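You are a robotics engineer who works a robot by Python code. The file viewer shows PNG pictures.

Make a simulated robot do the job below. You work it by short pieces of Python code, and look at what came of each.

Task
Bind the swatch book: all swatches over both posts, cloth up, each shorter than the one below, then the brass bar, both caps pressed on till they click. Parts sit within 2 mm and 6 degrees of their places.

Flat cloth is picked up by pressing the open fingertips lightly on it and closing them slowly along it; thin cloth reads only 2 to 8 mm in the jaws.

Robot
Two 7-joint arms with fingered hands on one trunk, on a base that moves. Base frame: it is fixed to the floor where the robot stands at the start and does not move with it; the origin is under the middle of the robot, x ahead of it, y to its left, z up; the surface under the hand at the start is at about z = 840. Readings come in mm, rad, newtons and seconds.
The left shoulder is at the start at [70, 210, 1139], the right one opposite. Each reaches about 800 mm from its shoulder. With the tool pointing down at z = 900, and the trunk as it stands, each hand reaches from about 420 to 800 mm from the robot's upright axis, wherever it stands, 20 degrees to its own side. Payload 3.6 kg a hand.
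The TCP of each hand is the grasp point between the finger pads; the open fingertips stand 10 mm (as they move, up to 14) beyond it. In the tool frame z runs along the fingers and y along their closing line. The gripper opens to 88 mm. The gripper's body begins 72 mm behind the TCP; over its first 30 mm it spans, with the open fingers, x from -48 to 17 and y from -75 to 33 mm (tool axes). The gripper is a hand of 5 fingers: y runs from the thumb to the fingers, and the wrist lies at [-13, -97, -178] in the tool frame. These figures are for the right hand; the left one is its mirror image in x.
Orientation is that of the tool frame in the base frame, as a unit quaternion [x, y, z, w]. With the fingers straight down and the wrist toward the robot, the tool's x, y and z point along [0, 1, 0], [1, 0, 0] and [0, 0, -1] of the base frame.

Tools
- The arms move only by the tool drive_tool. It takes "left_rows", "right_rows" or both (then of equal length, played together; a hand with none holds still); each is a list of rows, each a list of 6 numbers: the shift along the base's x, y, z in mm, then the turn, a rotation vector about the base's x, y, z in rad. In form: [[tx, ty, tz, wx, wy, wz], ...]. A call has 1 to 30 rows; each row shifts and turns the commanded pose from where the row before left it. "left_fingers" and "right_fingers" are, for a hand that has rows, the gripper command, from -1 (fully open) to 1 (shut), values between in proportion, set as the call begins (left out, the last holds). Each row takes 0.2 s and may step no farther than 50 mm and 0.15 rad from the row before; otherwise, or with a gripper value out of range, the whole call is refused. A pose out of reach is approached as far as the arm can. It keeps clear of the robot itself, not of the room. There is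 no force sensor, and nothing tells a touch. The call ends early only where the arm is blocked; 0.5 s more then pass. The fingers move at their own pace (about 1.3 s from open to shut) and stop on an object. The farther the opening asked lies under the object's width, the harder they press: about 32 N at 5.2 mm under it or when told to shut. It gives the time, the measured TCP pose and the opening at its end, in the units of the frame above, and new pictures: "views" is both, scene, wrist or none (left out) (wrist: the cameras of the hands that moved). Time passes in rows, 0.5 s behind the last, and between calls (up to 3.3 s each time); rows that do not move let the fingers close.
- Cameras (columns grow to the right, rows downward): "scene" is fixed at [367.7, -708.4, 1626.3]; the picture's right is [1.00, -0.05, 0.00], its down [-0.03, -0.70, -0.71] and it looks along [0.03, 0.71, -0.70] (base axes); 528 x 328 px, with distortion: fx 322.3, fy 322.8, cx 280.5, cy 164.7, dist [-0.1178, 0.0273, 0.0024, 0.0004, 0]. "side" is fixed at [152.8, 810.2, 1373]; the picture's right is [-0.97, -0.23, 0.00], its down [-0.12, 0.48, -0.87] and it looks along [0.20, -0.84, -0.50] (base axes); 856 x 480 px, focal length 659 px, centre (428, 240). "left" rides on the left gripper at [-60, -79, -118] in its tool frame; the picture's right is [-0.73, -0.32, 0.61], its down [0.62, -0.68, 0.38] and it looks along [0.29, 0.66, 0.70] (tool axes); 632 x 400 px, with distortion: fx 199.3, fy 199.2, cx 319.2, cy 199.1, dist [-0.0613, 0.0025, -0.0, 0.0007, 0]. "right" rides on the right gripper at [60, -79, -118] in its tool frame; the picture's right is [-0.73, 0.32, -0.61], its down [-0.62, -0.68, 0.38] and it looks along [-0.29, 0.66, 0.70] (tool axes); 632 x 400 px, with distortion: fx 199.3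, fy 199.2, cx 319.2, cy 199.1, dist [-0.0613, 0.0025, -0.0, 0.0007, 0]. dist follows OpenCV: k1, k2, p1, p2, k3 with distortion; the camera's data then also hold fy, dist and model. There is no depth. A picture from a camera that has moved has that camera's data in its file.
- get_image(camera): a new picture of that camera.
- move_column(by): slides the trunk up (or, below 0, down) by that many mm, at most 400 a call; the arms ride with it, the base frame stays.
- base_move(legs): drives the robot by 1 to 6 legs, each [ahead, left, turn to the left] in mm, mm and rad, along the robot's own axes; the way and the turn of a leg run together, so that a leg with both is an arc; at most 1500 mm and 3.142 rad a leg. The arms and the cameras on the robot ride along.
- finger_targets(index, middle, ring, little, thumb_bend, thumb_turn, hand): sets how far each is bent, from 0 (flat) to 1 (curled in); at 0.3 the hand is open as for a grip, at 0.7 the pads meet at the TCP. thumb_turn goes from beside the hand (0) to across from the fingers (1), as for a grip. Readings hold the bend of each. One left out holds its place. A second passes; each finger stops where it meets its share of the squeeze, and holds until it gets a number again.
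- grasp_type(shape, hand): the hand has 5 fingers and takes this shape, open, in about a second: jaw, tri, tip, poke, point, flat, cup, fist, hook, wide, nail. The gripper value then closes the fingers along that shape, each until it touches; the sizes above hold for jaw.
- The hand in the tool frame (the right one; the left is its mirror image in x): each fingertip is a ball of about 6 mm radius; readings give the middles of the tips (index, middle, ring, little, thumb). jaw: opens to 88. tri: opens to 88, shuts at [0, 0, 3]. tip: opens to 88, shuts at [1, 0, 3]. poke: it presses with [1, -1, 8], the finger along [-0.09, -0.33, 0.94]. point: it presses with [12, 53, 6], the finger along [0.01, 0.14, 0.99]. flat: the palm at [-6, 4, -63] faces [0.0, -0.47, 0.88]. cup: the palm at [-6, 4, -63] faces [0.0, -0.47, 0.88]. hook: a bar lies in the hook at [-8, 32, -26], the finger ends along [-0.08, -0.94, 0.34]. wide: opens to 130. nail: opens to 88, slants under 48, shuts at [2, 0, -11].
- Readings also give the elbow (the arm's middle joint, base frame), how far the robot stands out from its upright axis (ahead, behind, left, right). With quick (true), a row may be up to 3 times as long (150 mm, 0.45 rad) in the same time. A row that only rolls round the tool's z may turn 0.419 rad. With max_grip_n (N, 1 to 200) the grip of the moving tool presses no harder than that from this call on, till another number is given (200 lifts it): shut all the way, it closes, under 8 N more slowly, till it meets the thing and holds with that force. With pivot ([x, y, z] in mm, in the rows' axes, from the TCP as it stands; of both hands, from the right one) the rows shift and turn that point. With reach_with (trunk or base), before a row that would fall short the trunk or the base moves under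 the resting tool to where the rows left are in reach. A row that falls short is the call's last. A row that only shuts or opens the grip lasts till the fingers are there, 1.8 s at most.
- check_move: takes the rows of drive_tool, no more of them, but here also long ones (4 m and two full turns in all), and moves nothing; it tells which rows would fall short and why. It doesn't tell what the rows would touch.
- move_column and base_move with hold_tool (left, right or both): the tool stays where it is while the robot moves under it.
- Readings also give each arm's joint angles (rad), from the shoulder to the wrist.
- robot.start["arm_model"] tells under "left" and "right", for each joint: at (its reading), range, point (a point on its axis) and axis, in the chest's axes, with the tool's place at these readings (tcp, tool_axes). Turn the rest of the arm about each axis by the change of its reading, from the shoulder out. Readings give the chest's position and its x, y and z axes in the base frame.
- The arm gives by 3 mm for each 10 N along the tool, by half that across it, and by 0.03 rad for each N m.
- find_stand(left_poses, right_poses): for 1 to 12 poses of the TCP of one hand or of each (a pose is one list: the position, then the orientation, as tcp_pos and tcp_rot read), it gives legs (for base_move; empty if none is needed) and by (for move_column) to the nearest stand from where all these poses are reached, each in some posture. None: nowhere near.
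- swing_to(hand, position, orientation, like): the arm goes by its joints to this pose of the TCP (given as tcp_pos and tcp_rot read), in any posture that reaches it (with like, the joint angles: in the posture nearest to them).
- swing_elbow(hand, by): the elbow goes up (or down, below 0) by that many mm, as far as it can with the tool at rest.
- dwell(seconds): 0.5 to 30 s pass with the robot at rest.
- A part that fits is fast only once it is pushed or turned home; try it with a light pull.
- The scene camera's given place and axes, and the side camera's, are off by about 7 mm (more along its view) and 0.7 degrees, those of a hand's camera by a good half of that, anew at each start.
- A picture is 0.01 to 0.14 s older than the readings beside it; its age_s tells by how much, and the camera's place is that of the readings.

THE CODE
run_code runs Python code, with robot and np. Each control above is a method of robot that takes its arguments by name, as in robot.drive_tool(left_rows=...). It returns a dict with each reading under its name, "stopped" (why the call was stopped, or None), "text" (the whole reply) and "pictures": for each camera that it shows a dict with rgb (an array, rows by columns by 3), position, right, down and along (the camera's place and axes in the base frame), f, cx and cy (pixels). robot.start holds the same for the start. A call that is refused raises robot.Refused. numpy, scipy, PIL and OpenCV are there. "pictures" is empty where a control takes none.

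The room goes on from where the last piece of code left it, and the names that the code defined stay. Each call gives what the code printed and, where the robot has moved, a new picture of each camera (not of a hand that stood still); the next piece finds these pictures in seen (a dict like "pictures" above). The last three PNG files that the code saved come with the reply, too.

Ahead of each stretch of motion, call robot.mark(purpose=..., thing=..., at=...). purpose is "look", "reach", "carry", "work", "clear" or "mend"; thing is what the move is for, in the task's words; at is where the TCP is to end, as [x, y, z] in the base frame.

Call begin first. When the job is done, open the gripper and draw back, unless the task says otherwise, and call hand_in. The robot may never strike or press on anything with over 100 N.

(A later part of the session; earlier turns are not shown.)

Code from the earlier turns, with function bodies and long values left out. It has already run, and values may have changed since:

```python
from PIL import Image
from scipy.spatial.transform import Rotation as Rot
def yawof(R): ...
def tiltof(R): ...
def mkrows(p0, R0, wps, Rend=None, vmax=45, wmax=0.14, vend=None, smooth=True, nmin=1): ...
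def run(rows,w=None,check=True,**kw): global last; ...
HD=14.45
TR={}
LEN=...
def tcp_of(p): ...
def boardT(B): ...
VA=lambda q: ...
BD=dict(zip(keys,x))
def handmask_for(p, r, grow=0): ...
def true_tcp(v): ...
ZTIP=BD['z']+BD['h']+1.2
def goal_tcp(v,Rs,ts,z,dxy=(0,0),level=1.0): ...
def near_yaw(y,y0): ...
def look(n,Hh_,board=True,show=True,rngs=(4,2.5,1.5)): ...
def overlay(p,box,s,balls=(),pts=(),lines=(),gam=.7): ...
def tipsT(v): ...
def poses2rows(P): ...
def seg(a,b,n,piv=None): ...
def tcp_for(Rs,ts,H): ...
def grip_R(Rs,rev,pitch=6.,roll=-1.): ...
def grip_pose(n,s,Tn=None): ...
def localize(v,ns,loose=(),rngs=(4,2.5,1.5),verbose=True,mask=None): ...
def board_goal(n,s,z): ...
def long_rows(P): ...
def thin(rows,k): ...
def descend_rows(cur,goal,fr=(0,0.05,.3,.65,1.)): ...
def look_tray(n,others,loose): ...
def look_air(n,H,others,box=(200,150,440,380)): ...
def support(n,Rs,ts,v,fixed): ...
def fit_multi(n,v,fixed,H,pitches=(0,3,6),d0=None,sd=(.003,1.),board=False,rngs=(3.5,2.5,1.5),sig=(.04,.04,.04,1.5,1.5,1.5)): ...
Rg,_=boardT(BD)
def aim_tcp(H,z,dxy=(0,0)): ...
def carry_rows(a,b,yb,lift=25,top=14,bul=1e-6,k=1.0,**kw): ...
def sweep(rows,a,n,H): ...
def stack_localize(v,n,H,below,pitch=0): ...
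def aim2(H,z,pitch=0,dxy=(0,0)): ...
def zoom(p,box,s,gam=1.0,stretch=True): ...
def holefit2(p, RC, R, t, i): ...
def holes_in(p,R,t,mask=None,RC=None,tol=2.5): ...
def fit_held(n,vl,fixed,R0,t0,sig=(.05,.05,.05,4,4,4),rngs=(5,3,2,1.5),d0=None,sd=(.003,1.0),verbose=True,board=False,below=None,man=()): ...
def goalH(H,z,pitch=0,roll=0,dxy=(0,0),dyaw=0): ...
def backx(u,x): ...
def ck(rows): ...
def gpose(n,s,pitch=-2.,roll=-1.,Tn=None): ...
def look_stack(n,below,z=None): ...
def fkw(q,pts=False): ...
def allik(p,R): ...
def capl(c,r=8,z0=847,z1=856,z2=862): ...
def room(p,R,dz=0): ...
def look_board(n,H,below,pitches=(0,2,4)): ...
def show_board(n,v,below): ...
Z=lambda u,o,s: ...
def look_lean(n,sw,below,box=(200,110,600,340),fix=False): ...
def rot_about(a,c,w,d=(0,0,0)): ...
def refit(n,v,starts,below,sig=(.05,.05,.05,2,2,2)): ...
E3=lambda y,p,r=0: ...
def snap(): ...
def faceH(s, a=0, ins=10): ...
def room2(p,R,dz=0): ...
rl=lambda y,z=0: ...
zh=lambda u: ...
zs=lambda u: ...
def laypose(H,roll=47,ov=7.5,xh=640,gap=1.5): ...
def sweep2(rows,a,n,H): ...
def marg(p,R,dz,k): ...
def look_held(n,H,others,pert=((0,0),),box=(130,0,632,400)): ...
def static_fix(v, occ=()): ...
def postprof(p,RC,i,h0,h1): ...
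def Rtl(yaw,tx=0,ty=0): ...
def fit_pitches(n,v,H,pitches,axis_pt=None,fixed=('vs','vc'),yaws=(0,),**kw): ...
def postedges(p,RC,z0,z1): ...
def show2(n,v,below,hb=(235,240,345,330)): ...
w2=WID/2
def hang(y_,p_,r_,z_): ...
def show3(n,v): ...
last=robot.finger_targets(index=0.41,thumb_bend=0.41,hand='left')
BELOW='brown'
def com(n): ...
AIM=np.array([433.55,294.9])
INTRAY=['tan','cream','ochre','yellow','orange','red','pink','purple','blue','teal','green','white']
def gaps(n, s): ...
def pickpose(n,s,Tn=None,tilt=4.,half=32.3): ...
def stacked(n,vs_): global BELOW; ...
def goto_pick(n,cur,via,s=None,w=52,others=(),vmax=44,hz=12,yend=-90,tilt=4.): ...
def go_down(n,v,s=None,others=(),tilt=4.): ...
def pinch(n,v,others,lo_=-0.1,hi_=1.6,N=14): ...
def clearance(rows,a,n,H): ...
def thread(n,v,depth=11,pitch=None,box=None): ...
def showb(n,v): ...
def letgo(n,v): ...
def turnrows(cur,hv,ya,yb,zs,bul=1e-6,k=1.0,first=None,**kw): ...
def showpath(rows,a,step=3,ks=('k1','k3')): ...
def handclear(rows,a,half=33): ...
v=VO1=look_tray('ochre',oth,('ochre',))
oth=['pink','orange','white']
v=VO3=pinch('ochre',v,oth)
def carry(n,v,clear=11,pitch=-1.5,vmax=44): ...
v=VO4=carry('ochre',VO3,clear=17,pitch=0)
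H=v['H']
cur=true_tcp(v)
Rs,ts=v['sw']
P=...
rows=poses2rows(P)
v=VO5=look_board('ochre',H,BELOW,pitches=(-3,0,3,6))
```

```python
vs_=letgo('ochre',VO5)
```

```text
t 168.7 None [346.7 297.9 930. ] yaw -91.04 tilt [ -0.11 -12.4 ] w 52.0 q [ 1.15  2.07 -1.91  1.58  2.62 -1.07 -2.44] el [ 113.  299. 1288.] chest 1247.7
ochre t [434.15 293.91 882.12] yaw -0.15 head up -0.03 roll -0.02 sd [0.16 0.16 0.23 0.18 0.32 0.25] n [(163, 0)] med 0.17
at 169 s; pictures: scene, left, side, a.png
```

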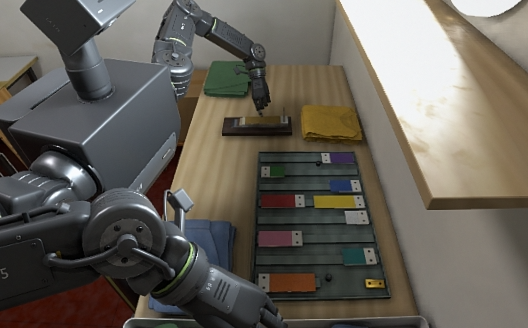

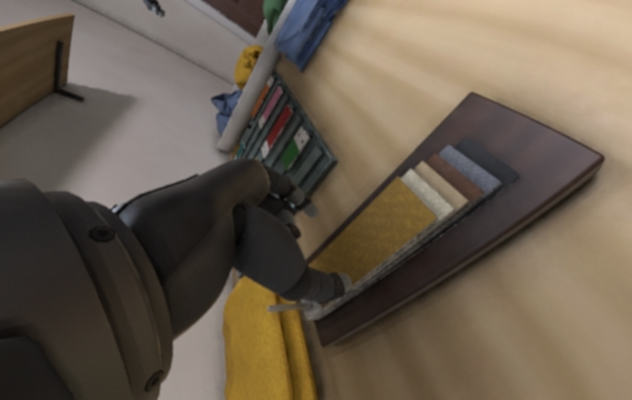

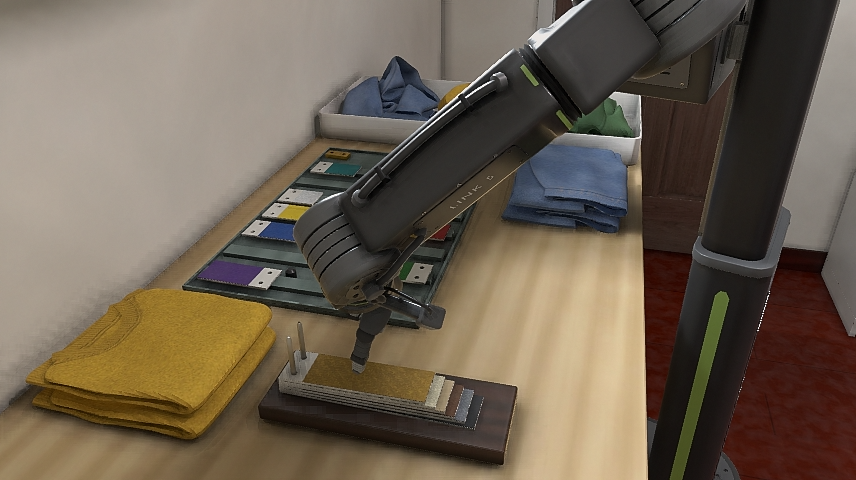

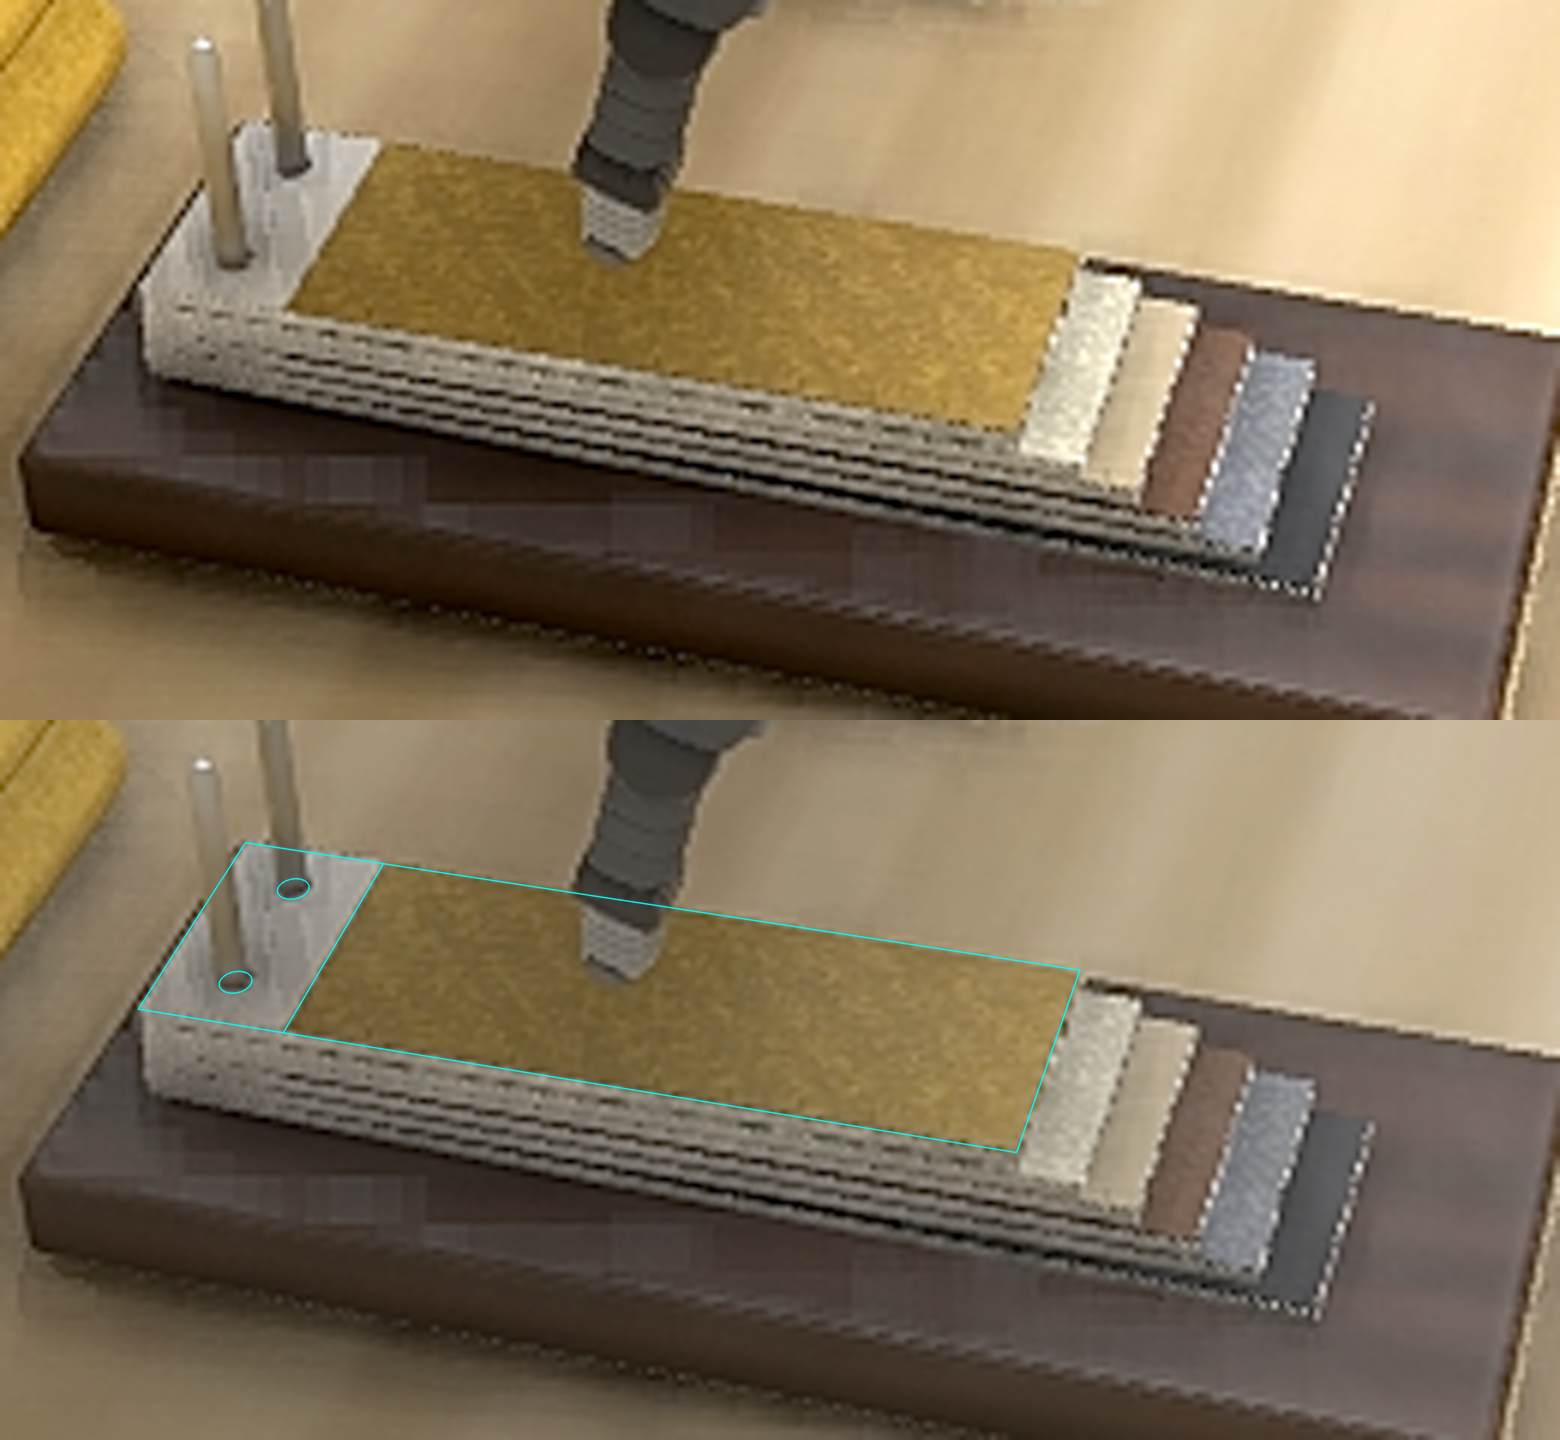

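```python
stacked('ochre',vs_)
STACK=['black','grey','brown','tan','cream','ochre']
v=vs_; v['d']=VO5['d'].copy()
def tail_lines(names,nom=True):
    out=[]
    for i,n in enumerate(names):
        R,t=(Rg,np.r_[AIM,866.6+3*i]) if nom else TR[n]; e=HD-LEN[n]; l=11 if i<len(names)-1 else LEN[n]
        out.append(np.array([[e+l,w2,0],[e,w2,0],[e,-w2,0],[e+l,-w2,0]])@R.T+t)
    return out
Rb,tb=boardT(BD); bl=[np.linspace(a,b,20)@Rb.T+tb for a,b in (([BD['f'],-BD['w'],0],[-BD['b'],-BD['w'],0]),([-BD['b'],-BD['w'],0],[-BD['b'],BD['w'],0]),([BD['f'],BD['w'],0],[-BD['b'],BD['w'],0]))]
Image.fromarray(overlay(v,(370,110,560,250),8,lines=tail_lines(STACK)+bl)).save('a.png')
Image.fromarray(overlay(v['vs'],(400,360,520,445),12,lines=tail_lines(STACK)+bl)).save('b.png')
for n in STACK:
    c=TR[n][1]+TR[n][0]@[-com(n),0,0]; print(n,((c-np.r_[AIM,c[2]])@Rg+[com(n),0,0]).round(1))
```

```text
black [-0.4  2.5  0. ]
grey [-0.2  0.7  0. ]
brown [ 0.4 -0.1  0. ]
tan [ 0.6 -0.6  0. ]
cream [ 0.3 -1.3  0. ]
ochre [ 0.6 -1.7  0. ]
at 169 s; pictures: a.png, b.png
```

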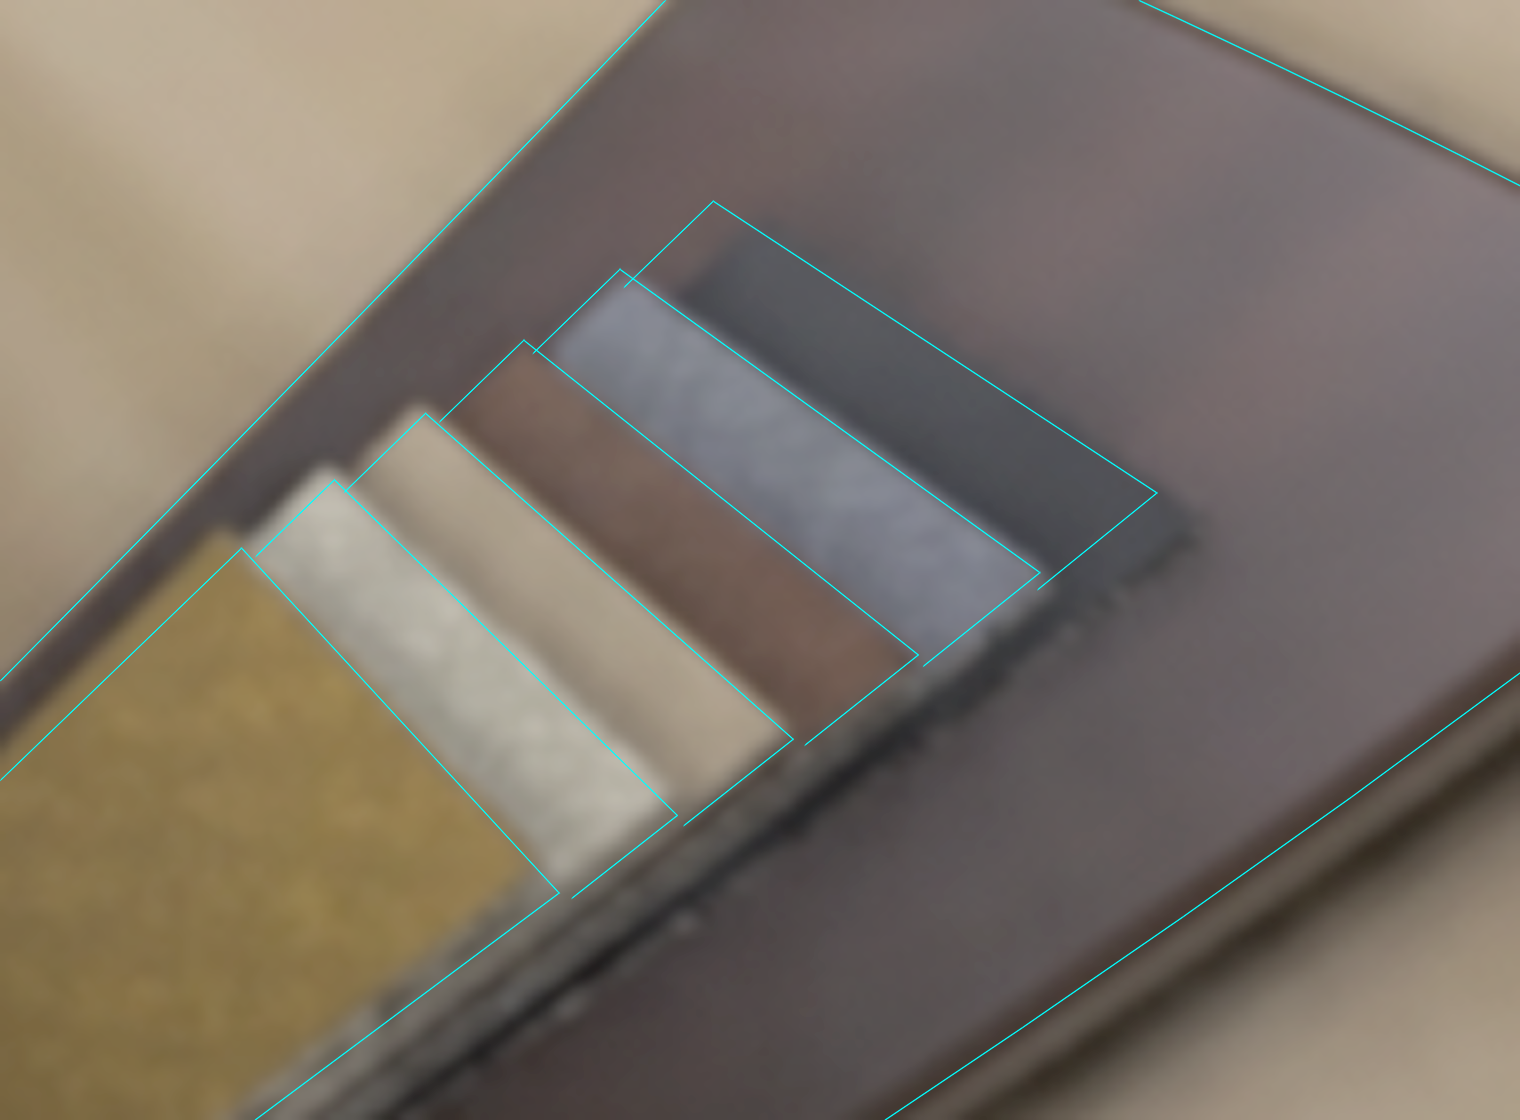

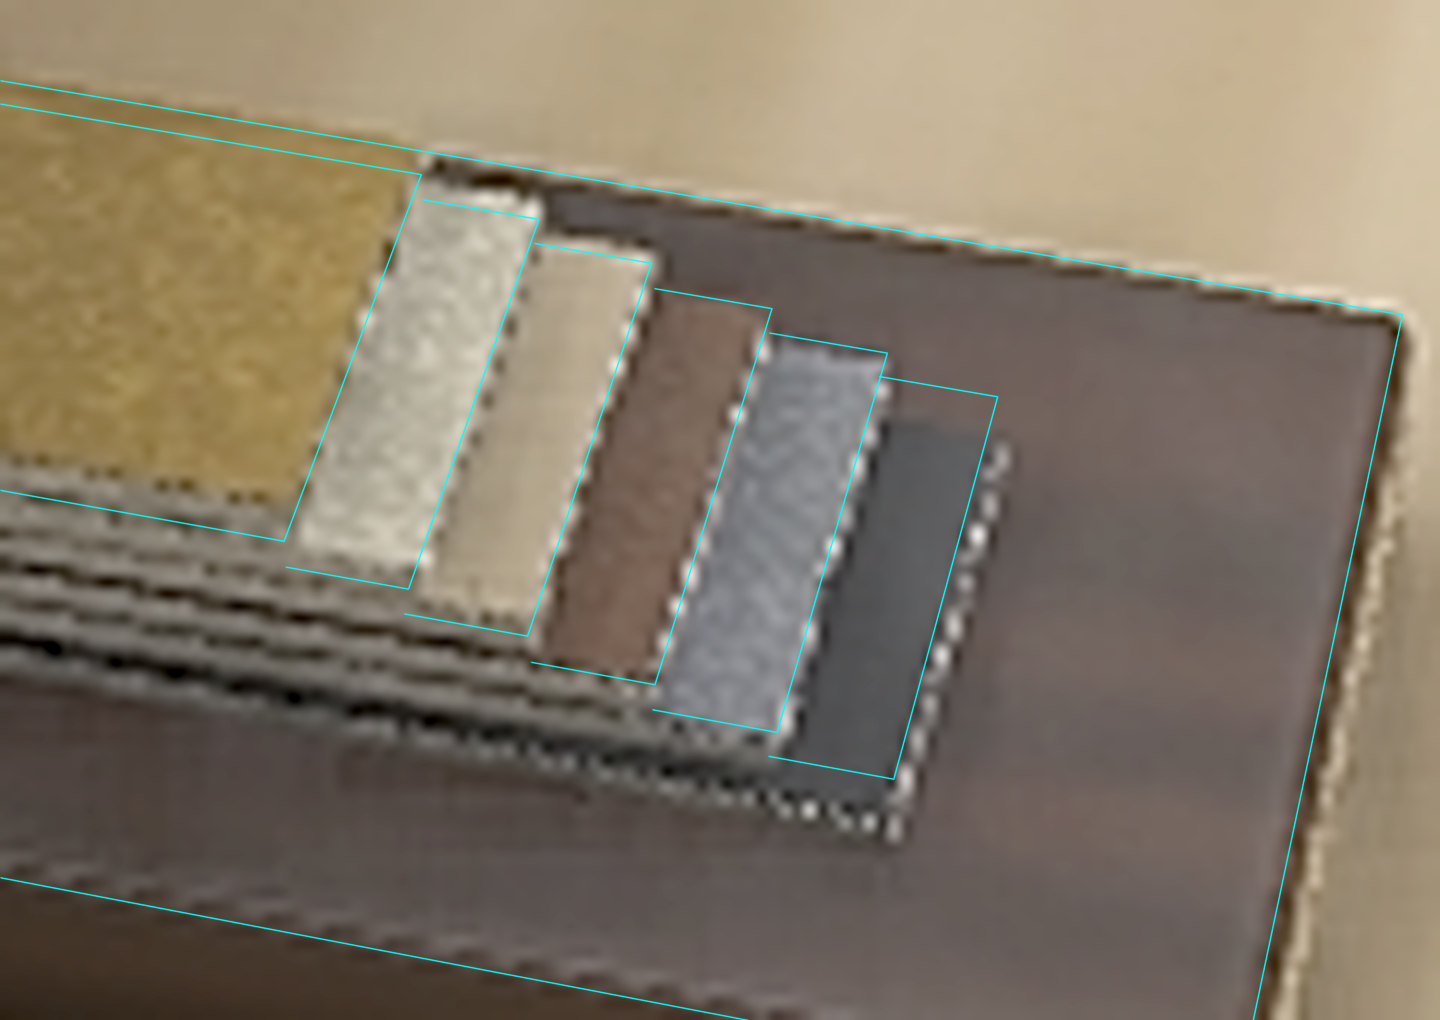

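```python
cur=true_tcp(VO5)
def sqpose(s,zt,zi,pitch=-7.,half=30.):
    c=np.r_[AIM,0]+Rg@[-s,0,0]; roll=-np.degrees(np.arcsin((zi-zt)/(2*half))); R=grip_R(Rg,0,pitch,roll); c[2]=(zt+zi)/2
    return c-R@[0,0,3.],R
g=sqpose(141,870.8,879.5); print(g[0],np.degrees(tiltof(g[1])),(np.array([[0,36,3],[0,-36,3.]])@g[1].T+g[0]))
robot.mark(purpose='work',thing='stack of swatches (square it)',at=[float(x) for x in g[0]])
gz=g[0]+[0,0,1.5]
rows=mkrows(cur[0],cur[1],[(305,gz[1],912,-91.1),(gz[0],gz[1],892,-91.2),(*gz,near_yaw(yawof(g[1]),-90))],Rend=g[1],vmax=22); print(len(rows))
run(rows,w=61); print(last['left_fingertips'])
v=VQ1=snap(); v['d']=np.r_[0,0,0,(np.array(last['left_tcp_pos'])-tcp_of(v)[0])*.5]
Rs,ts=fit_held('ochre',v,[v['vs'],v['vc']],*TR['ochre'],sig=(.002,.002,.01,.4,.4,.2),rngs=(5,3,2,1.5),d0=v['d'].copy(),sd=(.003,2),board=True,below='cream'); v['sw']=(Rs,ts)
def inboard(X): return (X-np.r_[AIM,0])@Rg
print(inboard(tipsT(v))[[0,4]])
Image.fromarray(overlay(v,(230,130,480,340),6,[(X,6) for X in tipsT(v)[[0,4]]],lines=tail_lines(STACK,False)+bl)).save('a.png')
Image.fromarray(overlay(v['vs'],(380,340,520,445),10,[(X,6) for X in tipsT(v)[[0,4]]],lines=tail_lines(STACK,False)+bl)).save('b.png')
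```

```text
[292.23 298.38 878.1 ] [-8.51 -6.77 -0.  ] [[291.18 262.34 880.33]
 [293.99 333.54 869.97]]
6
t 170.5 None [293.  298.6 879.2] yaw -91.50 tilt [-8.35 -6.77] w 59.5 q [ 1.42  2.03 -2.27  1.4   2.64 -1.24 -2.55] el [ 116.  302. 1245.] chest 1247.1
[[0.2, 36.1, 2.9], [7.6, -3.2, -40.2], [21.4, -5.1, -45.4], [30.6, -7.3, -52.2], [0.1, -37.5, 2.4]]
ochre t [434.24 293.85 882.05] yaw -0.20 head up -0.03 roll 0.02 d [-0.09  0.17  0.09] [ 0.4  -1.68 -0.07] sd [0.11 0.1  0.23 0.15 0.27 0.17] n [(100, 0), (109, 0), (75, 0)] static [60, 0] hole res []
[[-139.93  -38.19  881.04]
 [-139.15   34.73  871.07]]
at 171 s; pictures: scene, left, side, a.png, b.png
```

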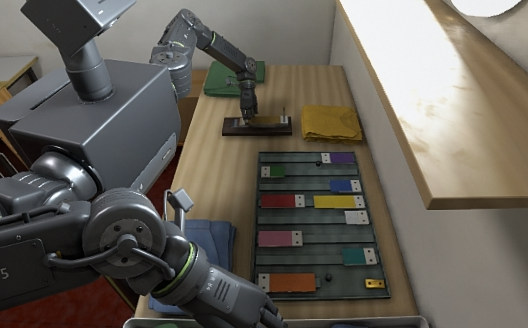

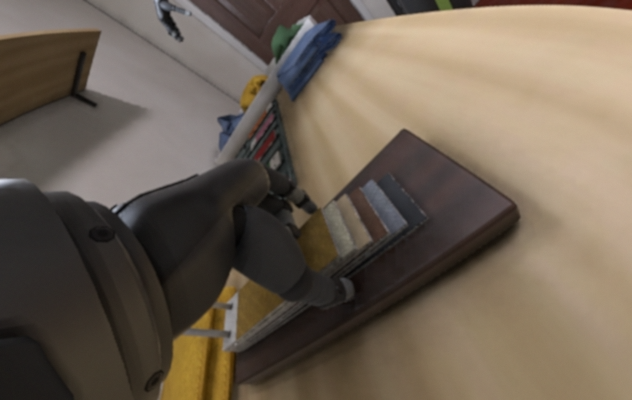

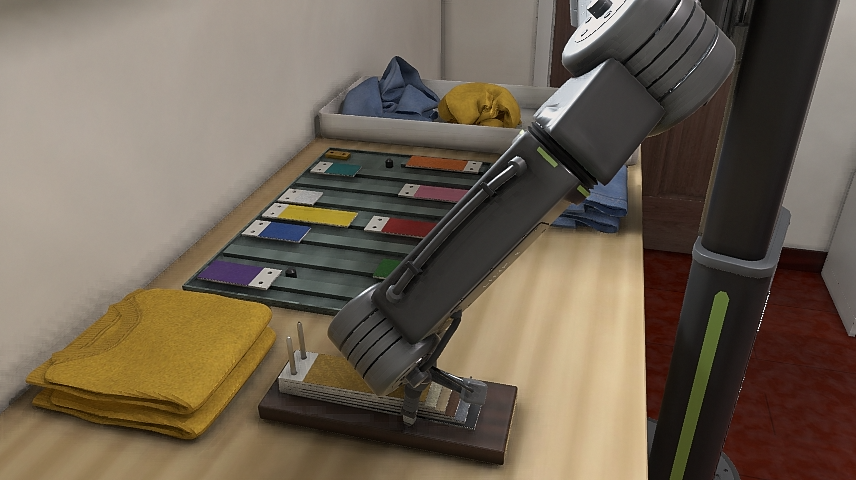

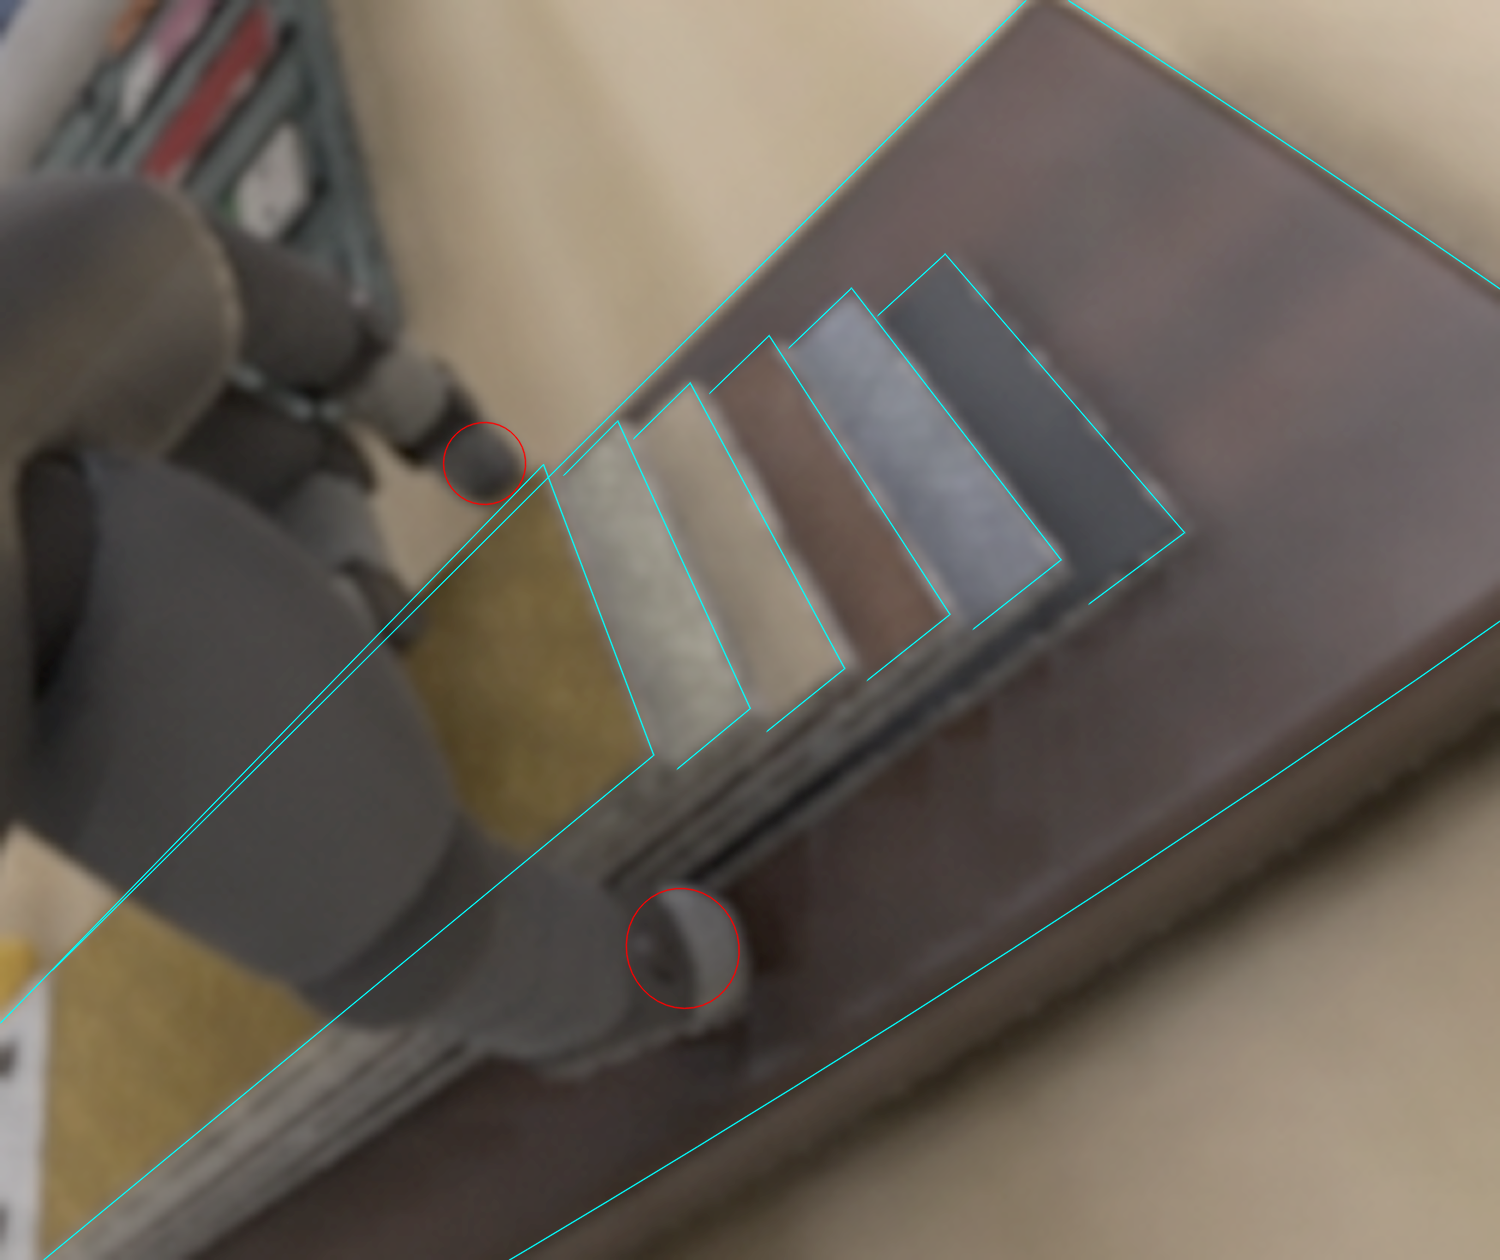

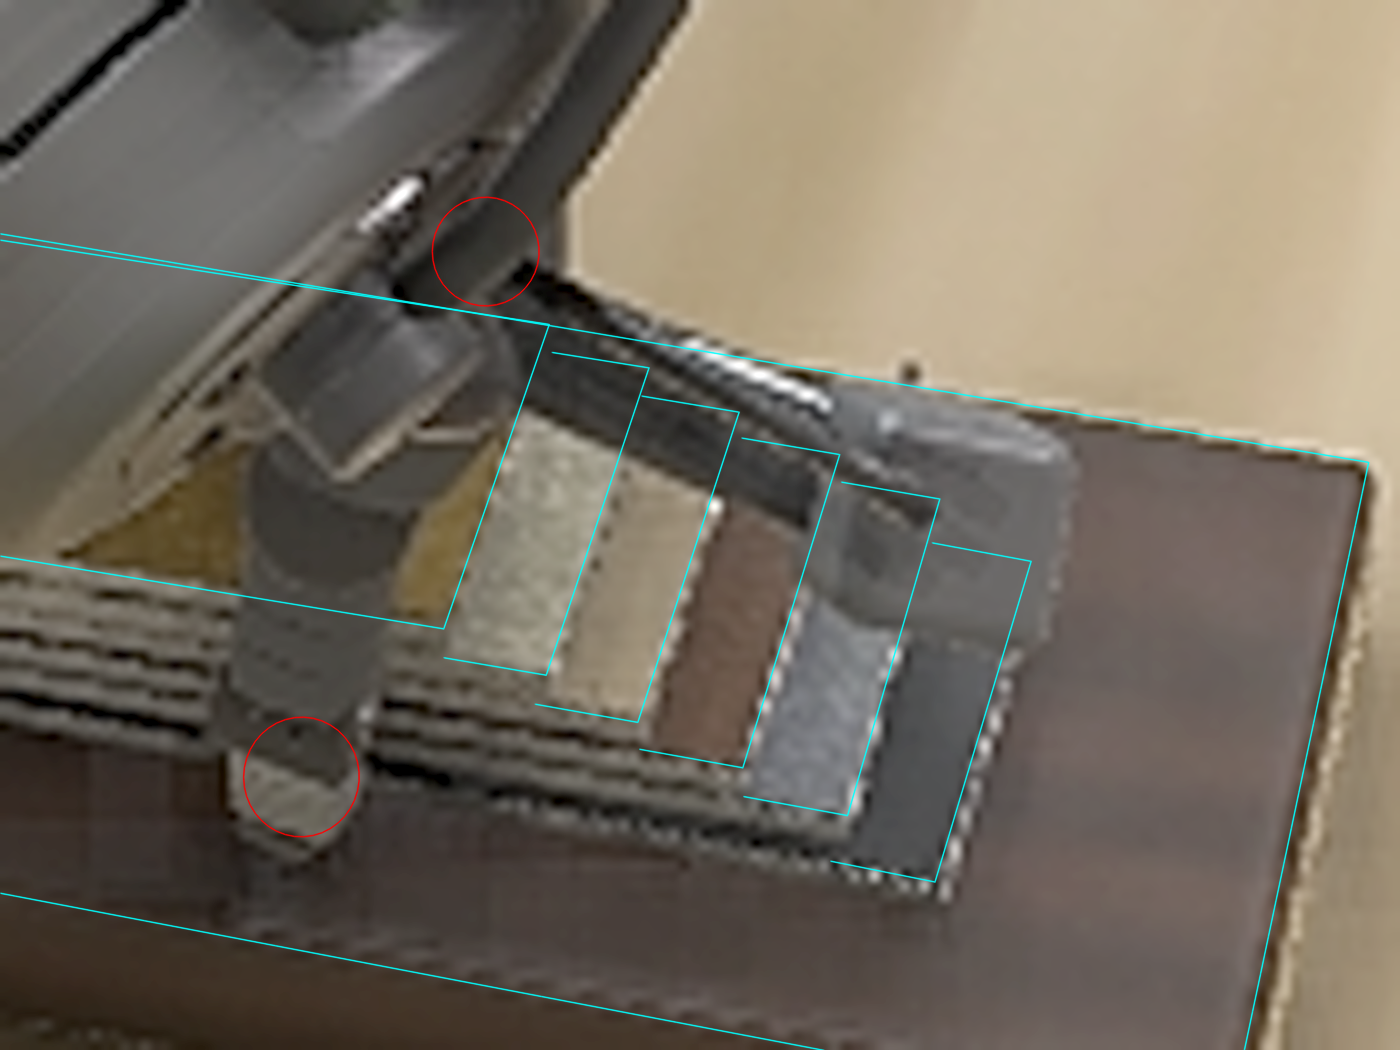

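```python
run([[0,0,-0.7,0,0,0],[0,0,0,0,0,0],[0,1.5,0,0,0,0],[0,1.5,0,0,0,0]],w=50.5,max_grip_n=8); print(last['left_fingertips'])
def look_sq(top,below,names):
    v=snap(); v['d']=np.r_[0,0,0,(np.array(last['left_tcp_pos'])-tcp_of(v)[0])*.5]
    Rs,ts=fit_held(top,v,[v['vs'],v['vc']],Rg,np.r_[AIM,TR[top][1][2]],sig=(.002,.002,.015,.4,.4,.2),rngs=(5,3,2,1.5),d0=v['d'].copy(),sd=(.003,2),board=True,below=below); v['sw']=(Rs,ts)
    print(inboard(tipsT(v))[[0,4]])
    Image.fromarray(overlay(v,(230,130,480,340),6,[(X,6) for X in tipsT(v)[[0,4]]],lines=tail_lines(names)+bl)).save('a.png')
    Image.fromarray(overlay(v['vs'],(380,340,520,445),10,[(X,6) for X in tipsT(v)[[0,4]]],lines=tail_lines(names)+bl)).save('b.png'); return v
v=VQ2=look_sq('ochre','cream',STACK)
```

```text
t 172.0 None [291.8 302.1 878.8] yaw -91.38 tilt [-8.34 -6.78] w 49.3 q [ 1.42  2.03 -2.27  1.39  2.64 -1.24 -2.56] el [ 118.  303. 1243.] chest 1247.1
[[-0.6, 31.2, 2.7], [6.5, -3.4, -39.0], [21.6, -6.6, -46.8], [30.5, -7.5, -51.3], [-0.4, -32.1, 2.1]]
ochre t [434.24 294.35 882.17] yaw -1.62 head up -0.08 roll 0.02 d [-0.08  0.16  0.07] [ 0.42 -3.2  -0.13] sd [0.11 0.1  0.24 0.16 0.26 0.16] n [(99, 0), (102, 0), (82, 0)] static [60, 0] hole res []
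[[-141.29  -30.09  880.07]
 [-140.49   32.66  871.82]]
at 172 s; pictures: scene, left, side, a.png, b.png
```

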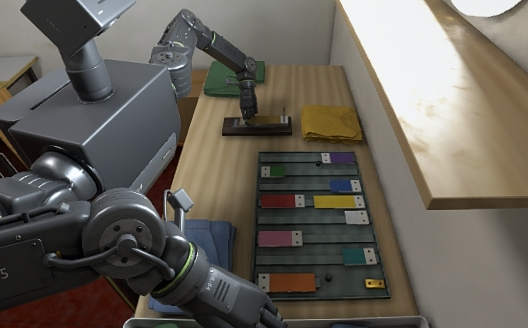

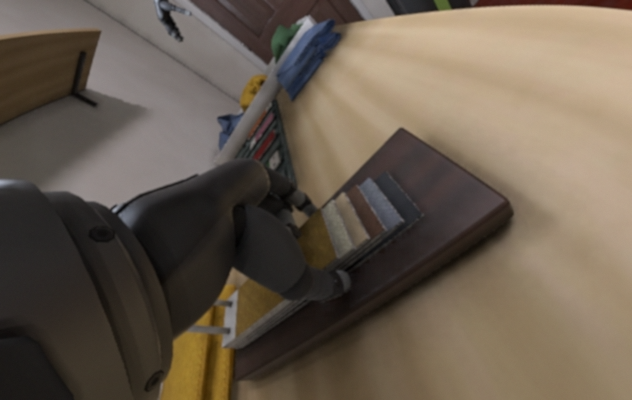

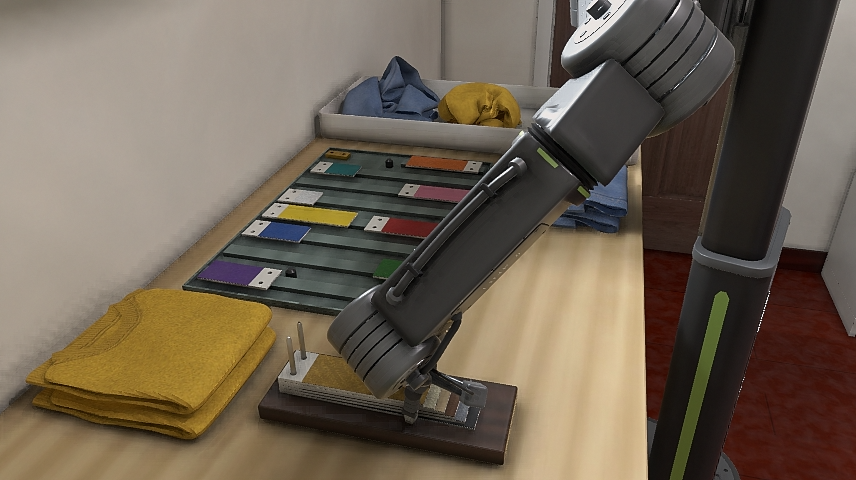

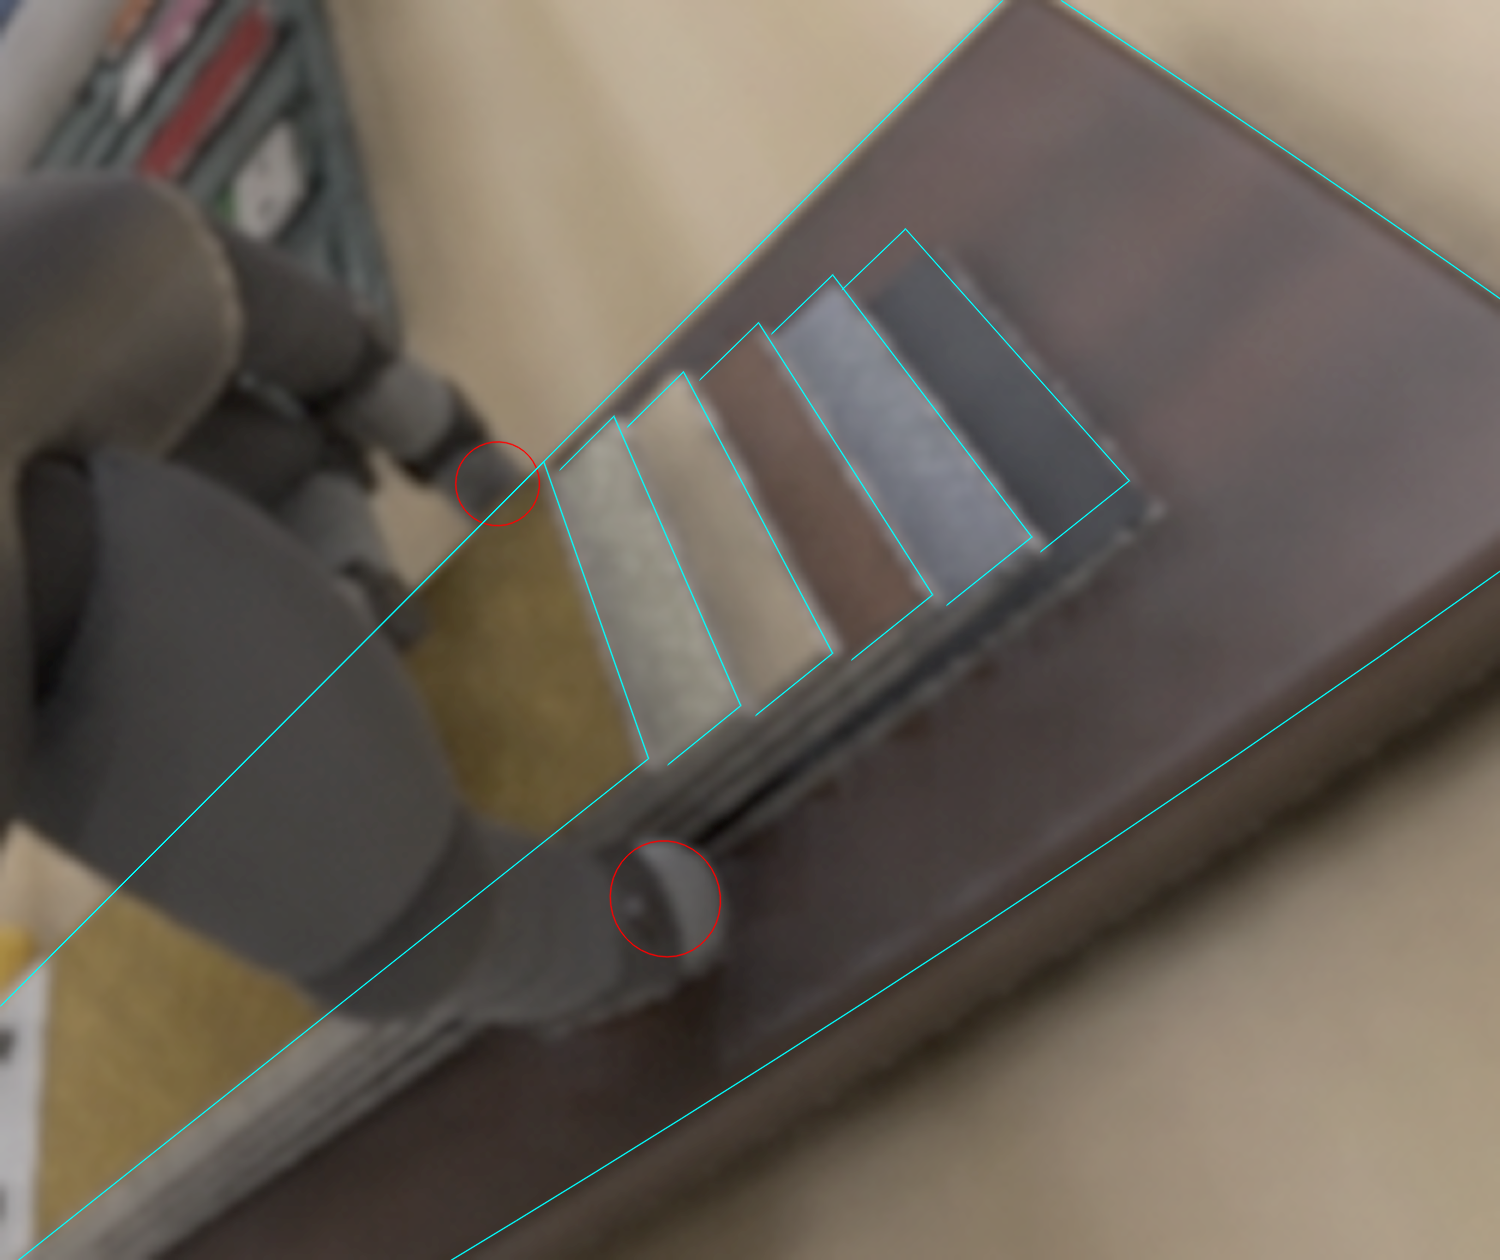

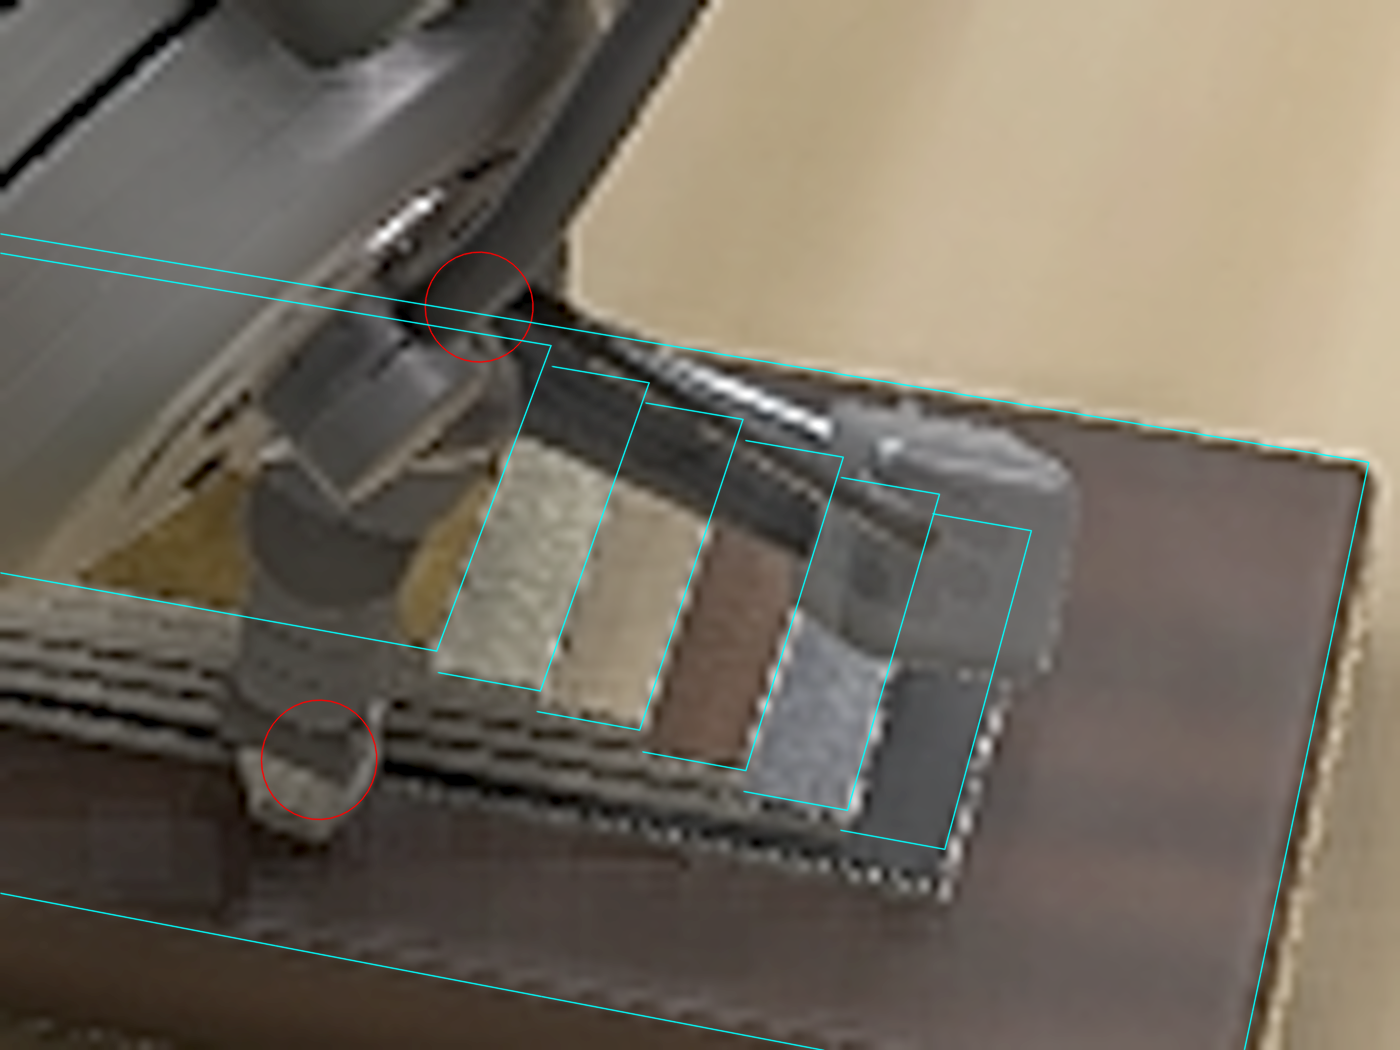

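```python
TR['ochre']=(v['sw'][0],np.r_[434.0,294.6,881.6]); TR['cream']=(E3(-1.3,0,0),np.r_[433.8,294.5,878.6])
cur=true_tcp(v); g=sqpose(141,869.6,869.9); g=(g[0]+[0,0.4,0],g[1]); print(g[0]-cur[0])
a=(cur[0]+(g[0]-cur[0])*[1,1,.15],Rot.from_rotvec(Rot.from_matrix(g[1]@cur[1].T).as_rotvec()*.3).as_matrix()@cur[1])
rows=poses2rows([cur,a]+seg(a,g,2))
run(rows,w=57); print(last['left_fingertips'])
v=VQ3=look_sq('ochre','cream',STACK)
```

```text
[-0.71 -0.75 -5.7 ]
t 173.2 None [292.3 302.2 872.8] yaw -91.38 tilt [-0.54 -6.76] w 56.2 q [ 1.34  2.07 -2.19  1.52  2.53 -1.07 -2.47] el [  99.  299. 1259.] chest 1247.1
[[0.0, 34.2, 3.0], [6.5, -3.4, -39.0], [21.4, -6.0, -47.2], [30.5, -7.5, -51.3], [0.0, -35.1, 2.2]]
ochre t [434.22 294.33 882.15] yaw -1.50 head up -0.06 roll -0.01 d [-0.    0.21  0.2 ] [ 1.36 -1.76  0.28] sd [0.11 0.1  0.25 0.16 0.26 0.17] n [(81, 0), (112, 0), (82, 0)] static [50, 0] hole res []
[[-140.68  -32.72  869.94]
 [-140.61   36.58  870.33]]
at 173 s; pictures: scene, left, side, a.png, b.png
```

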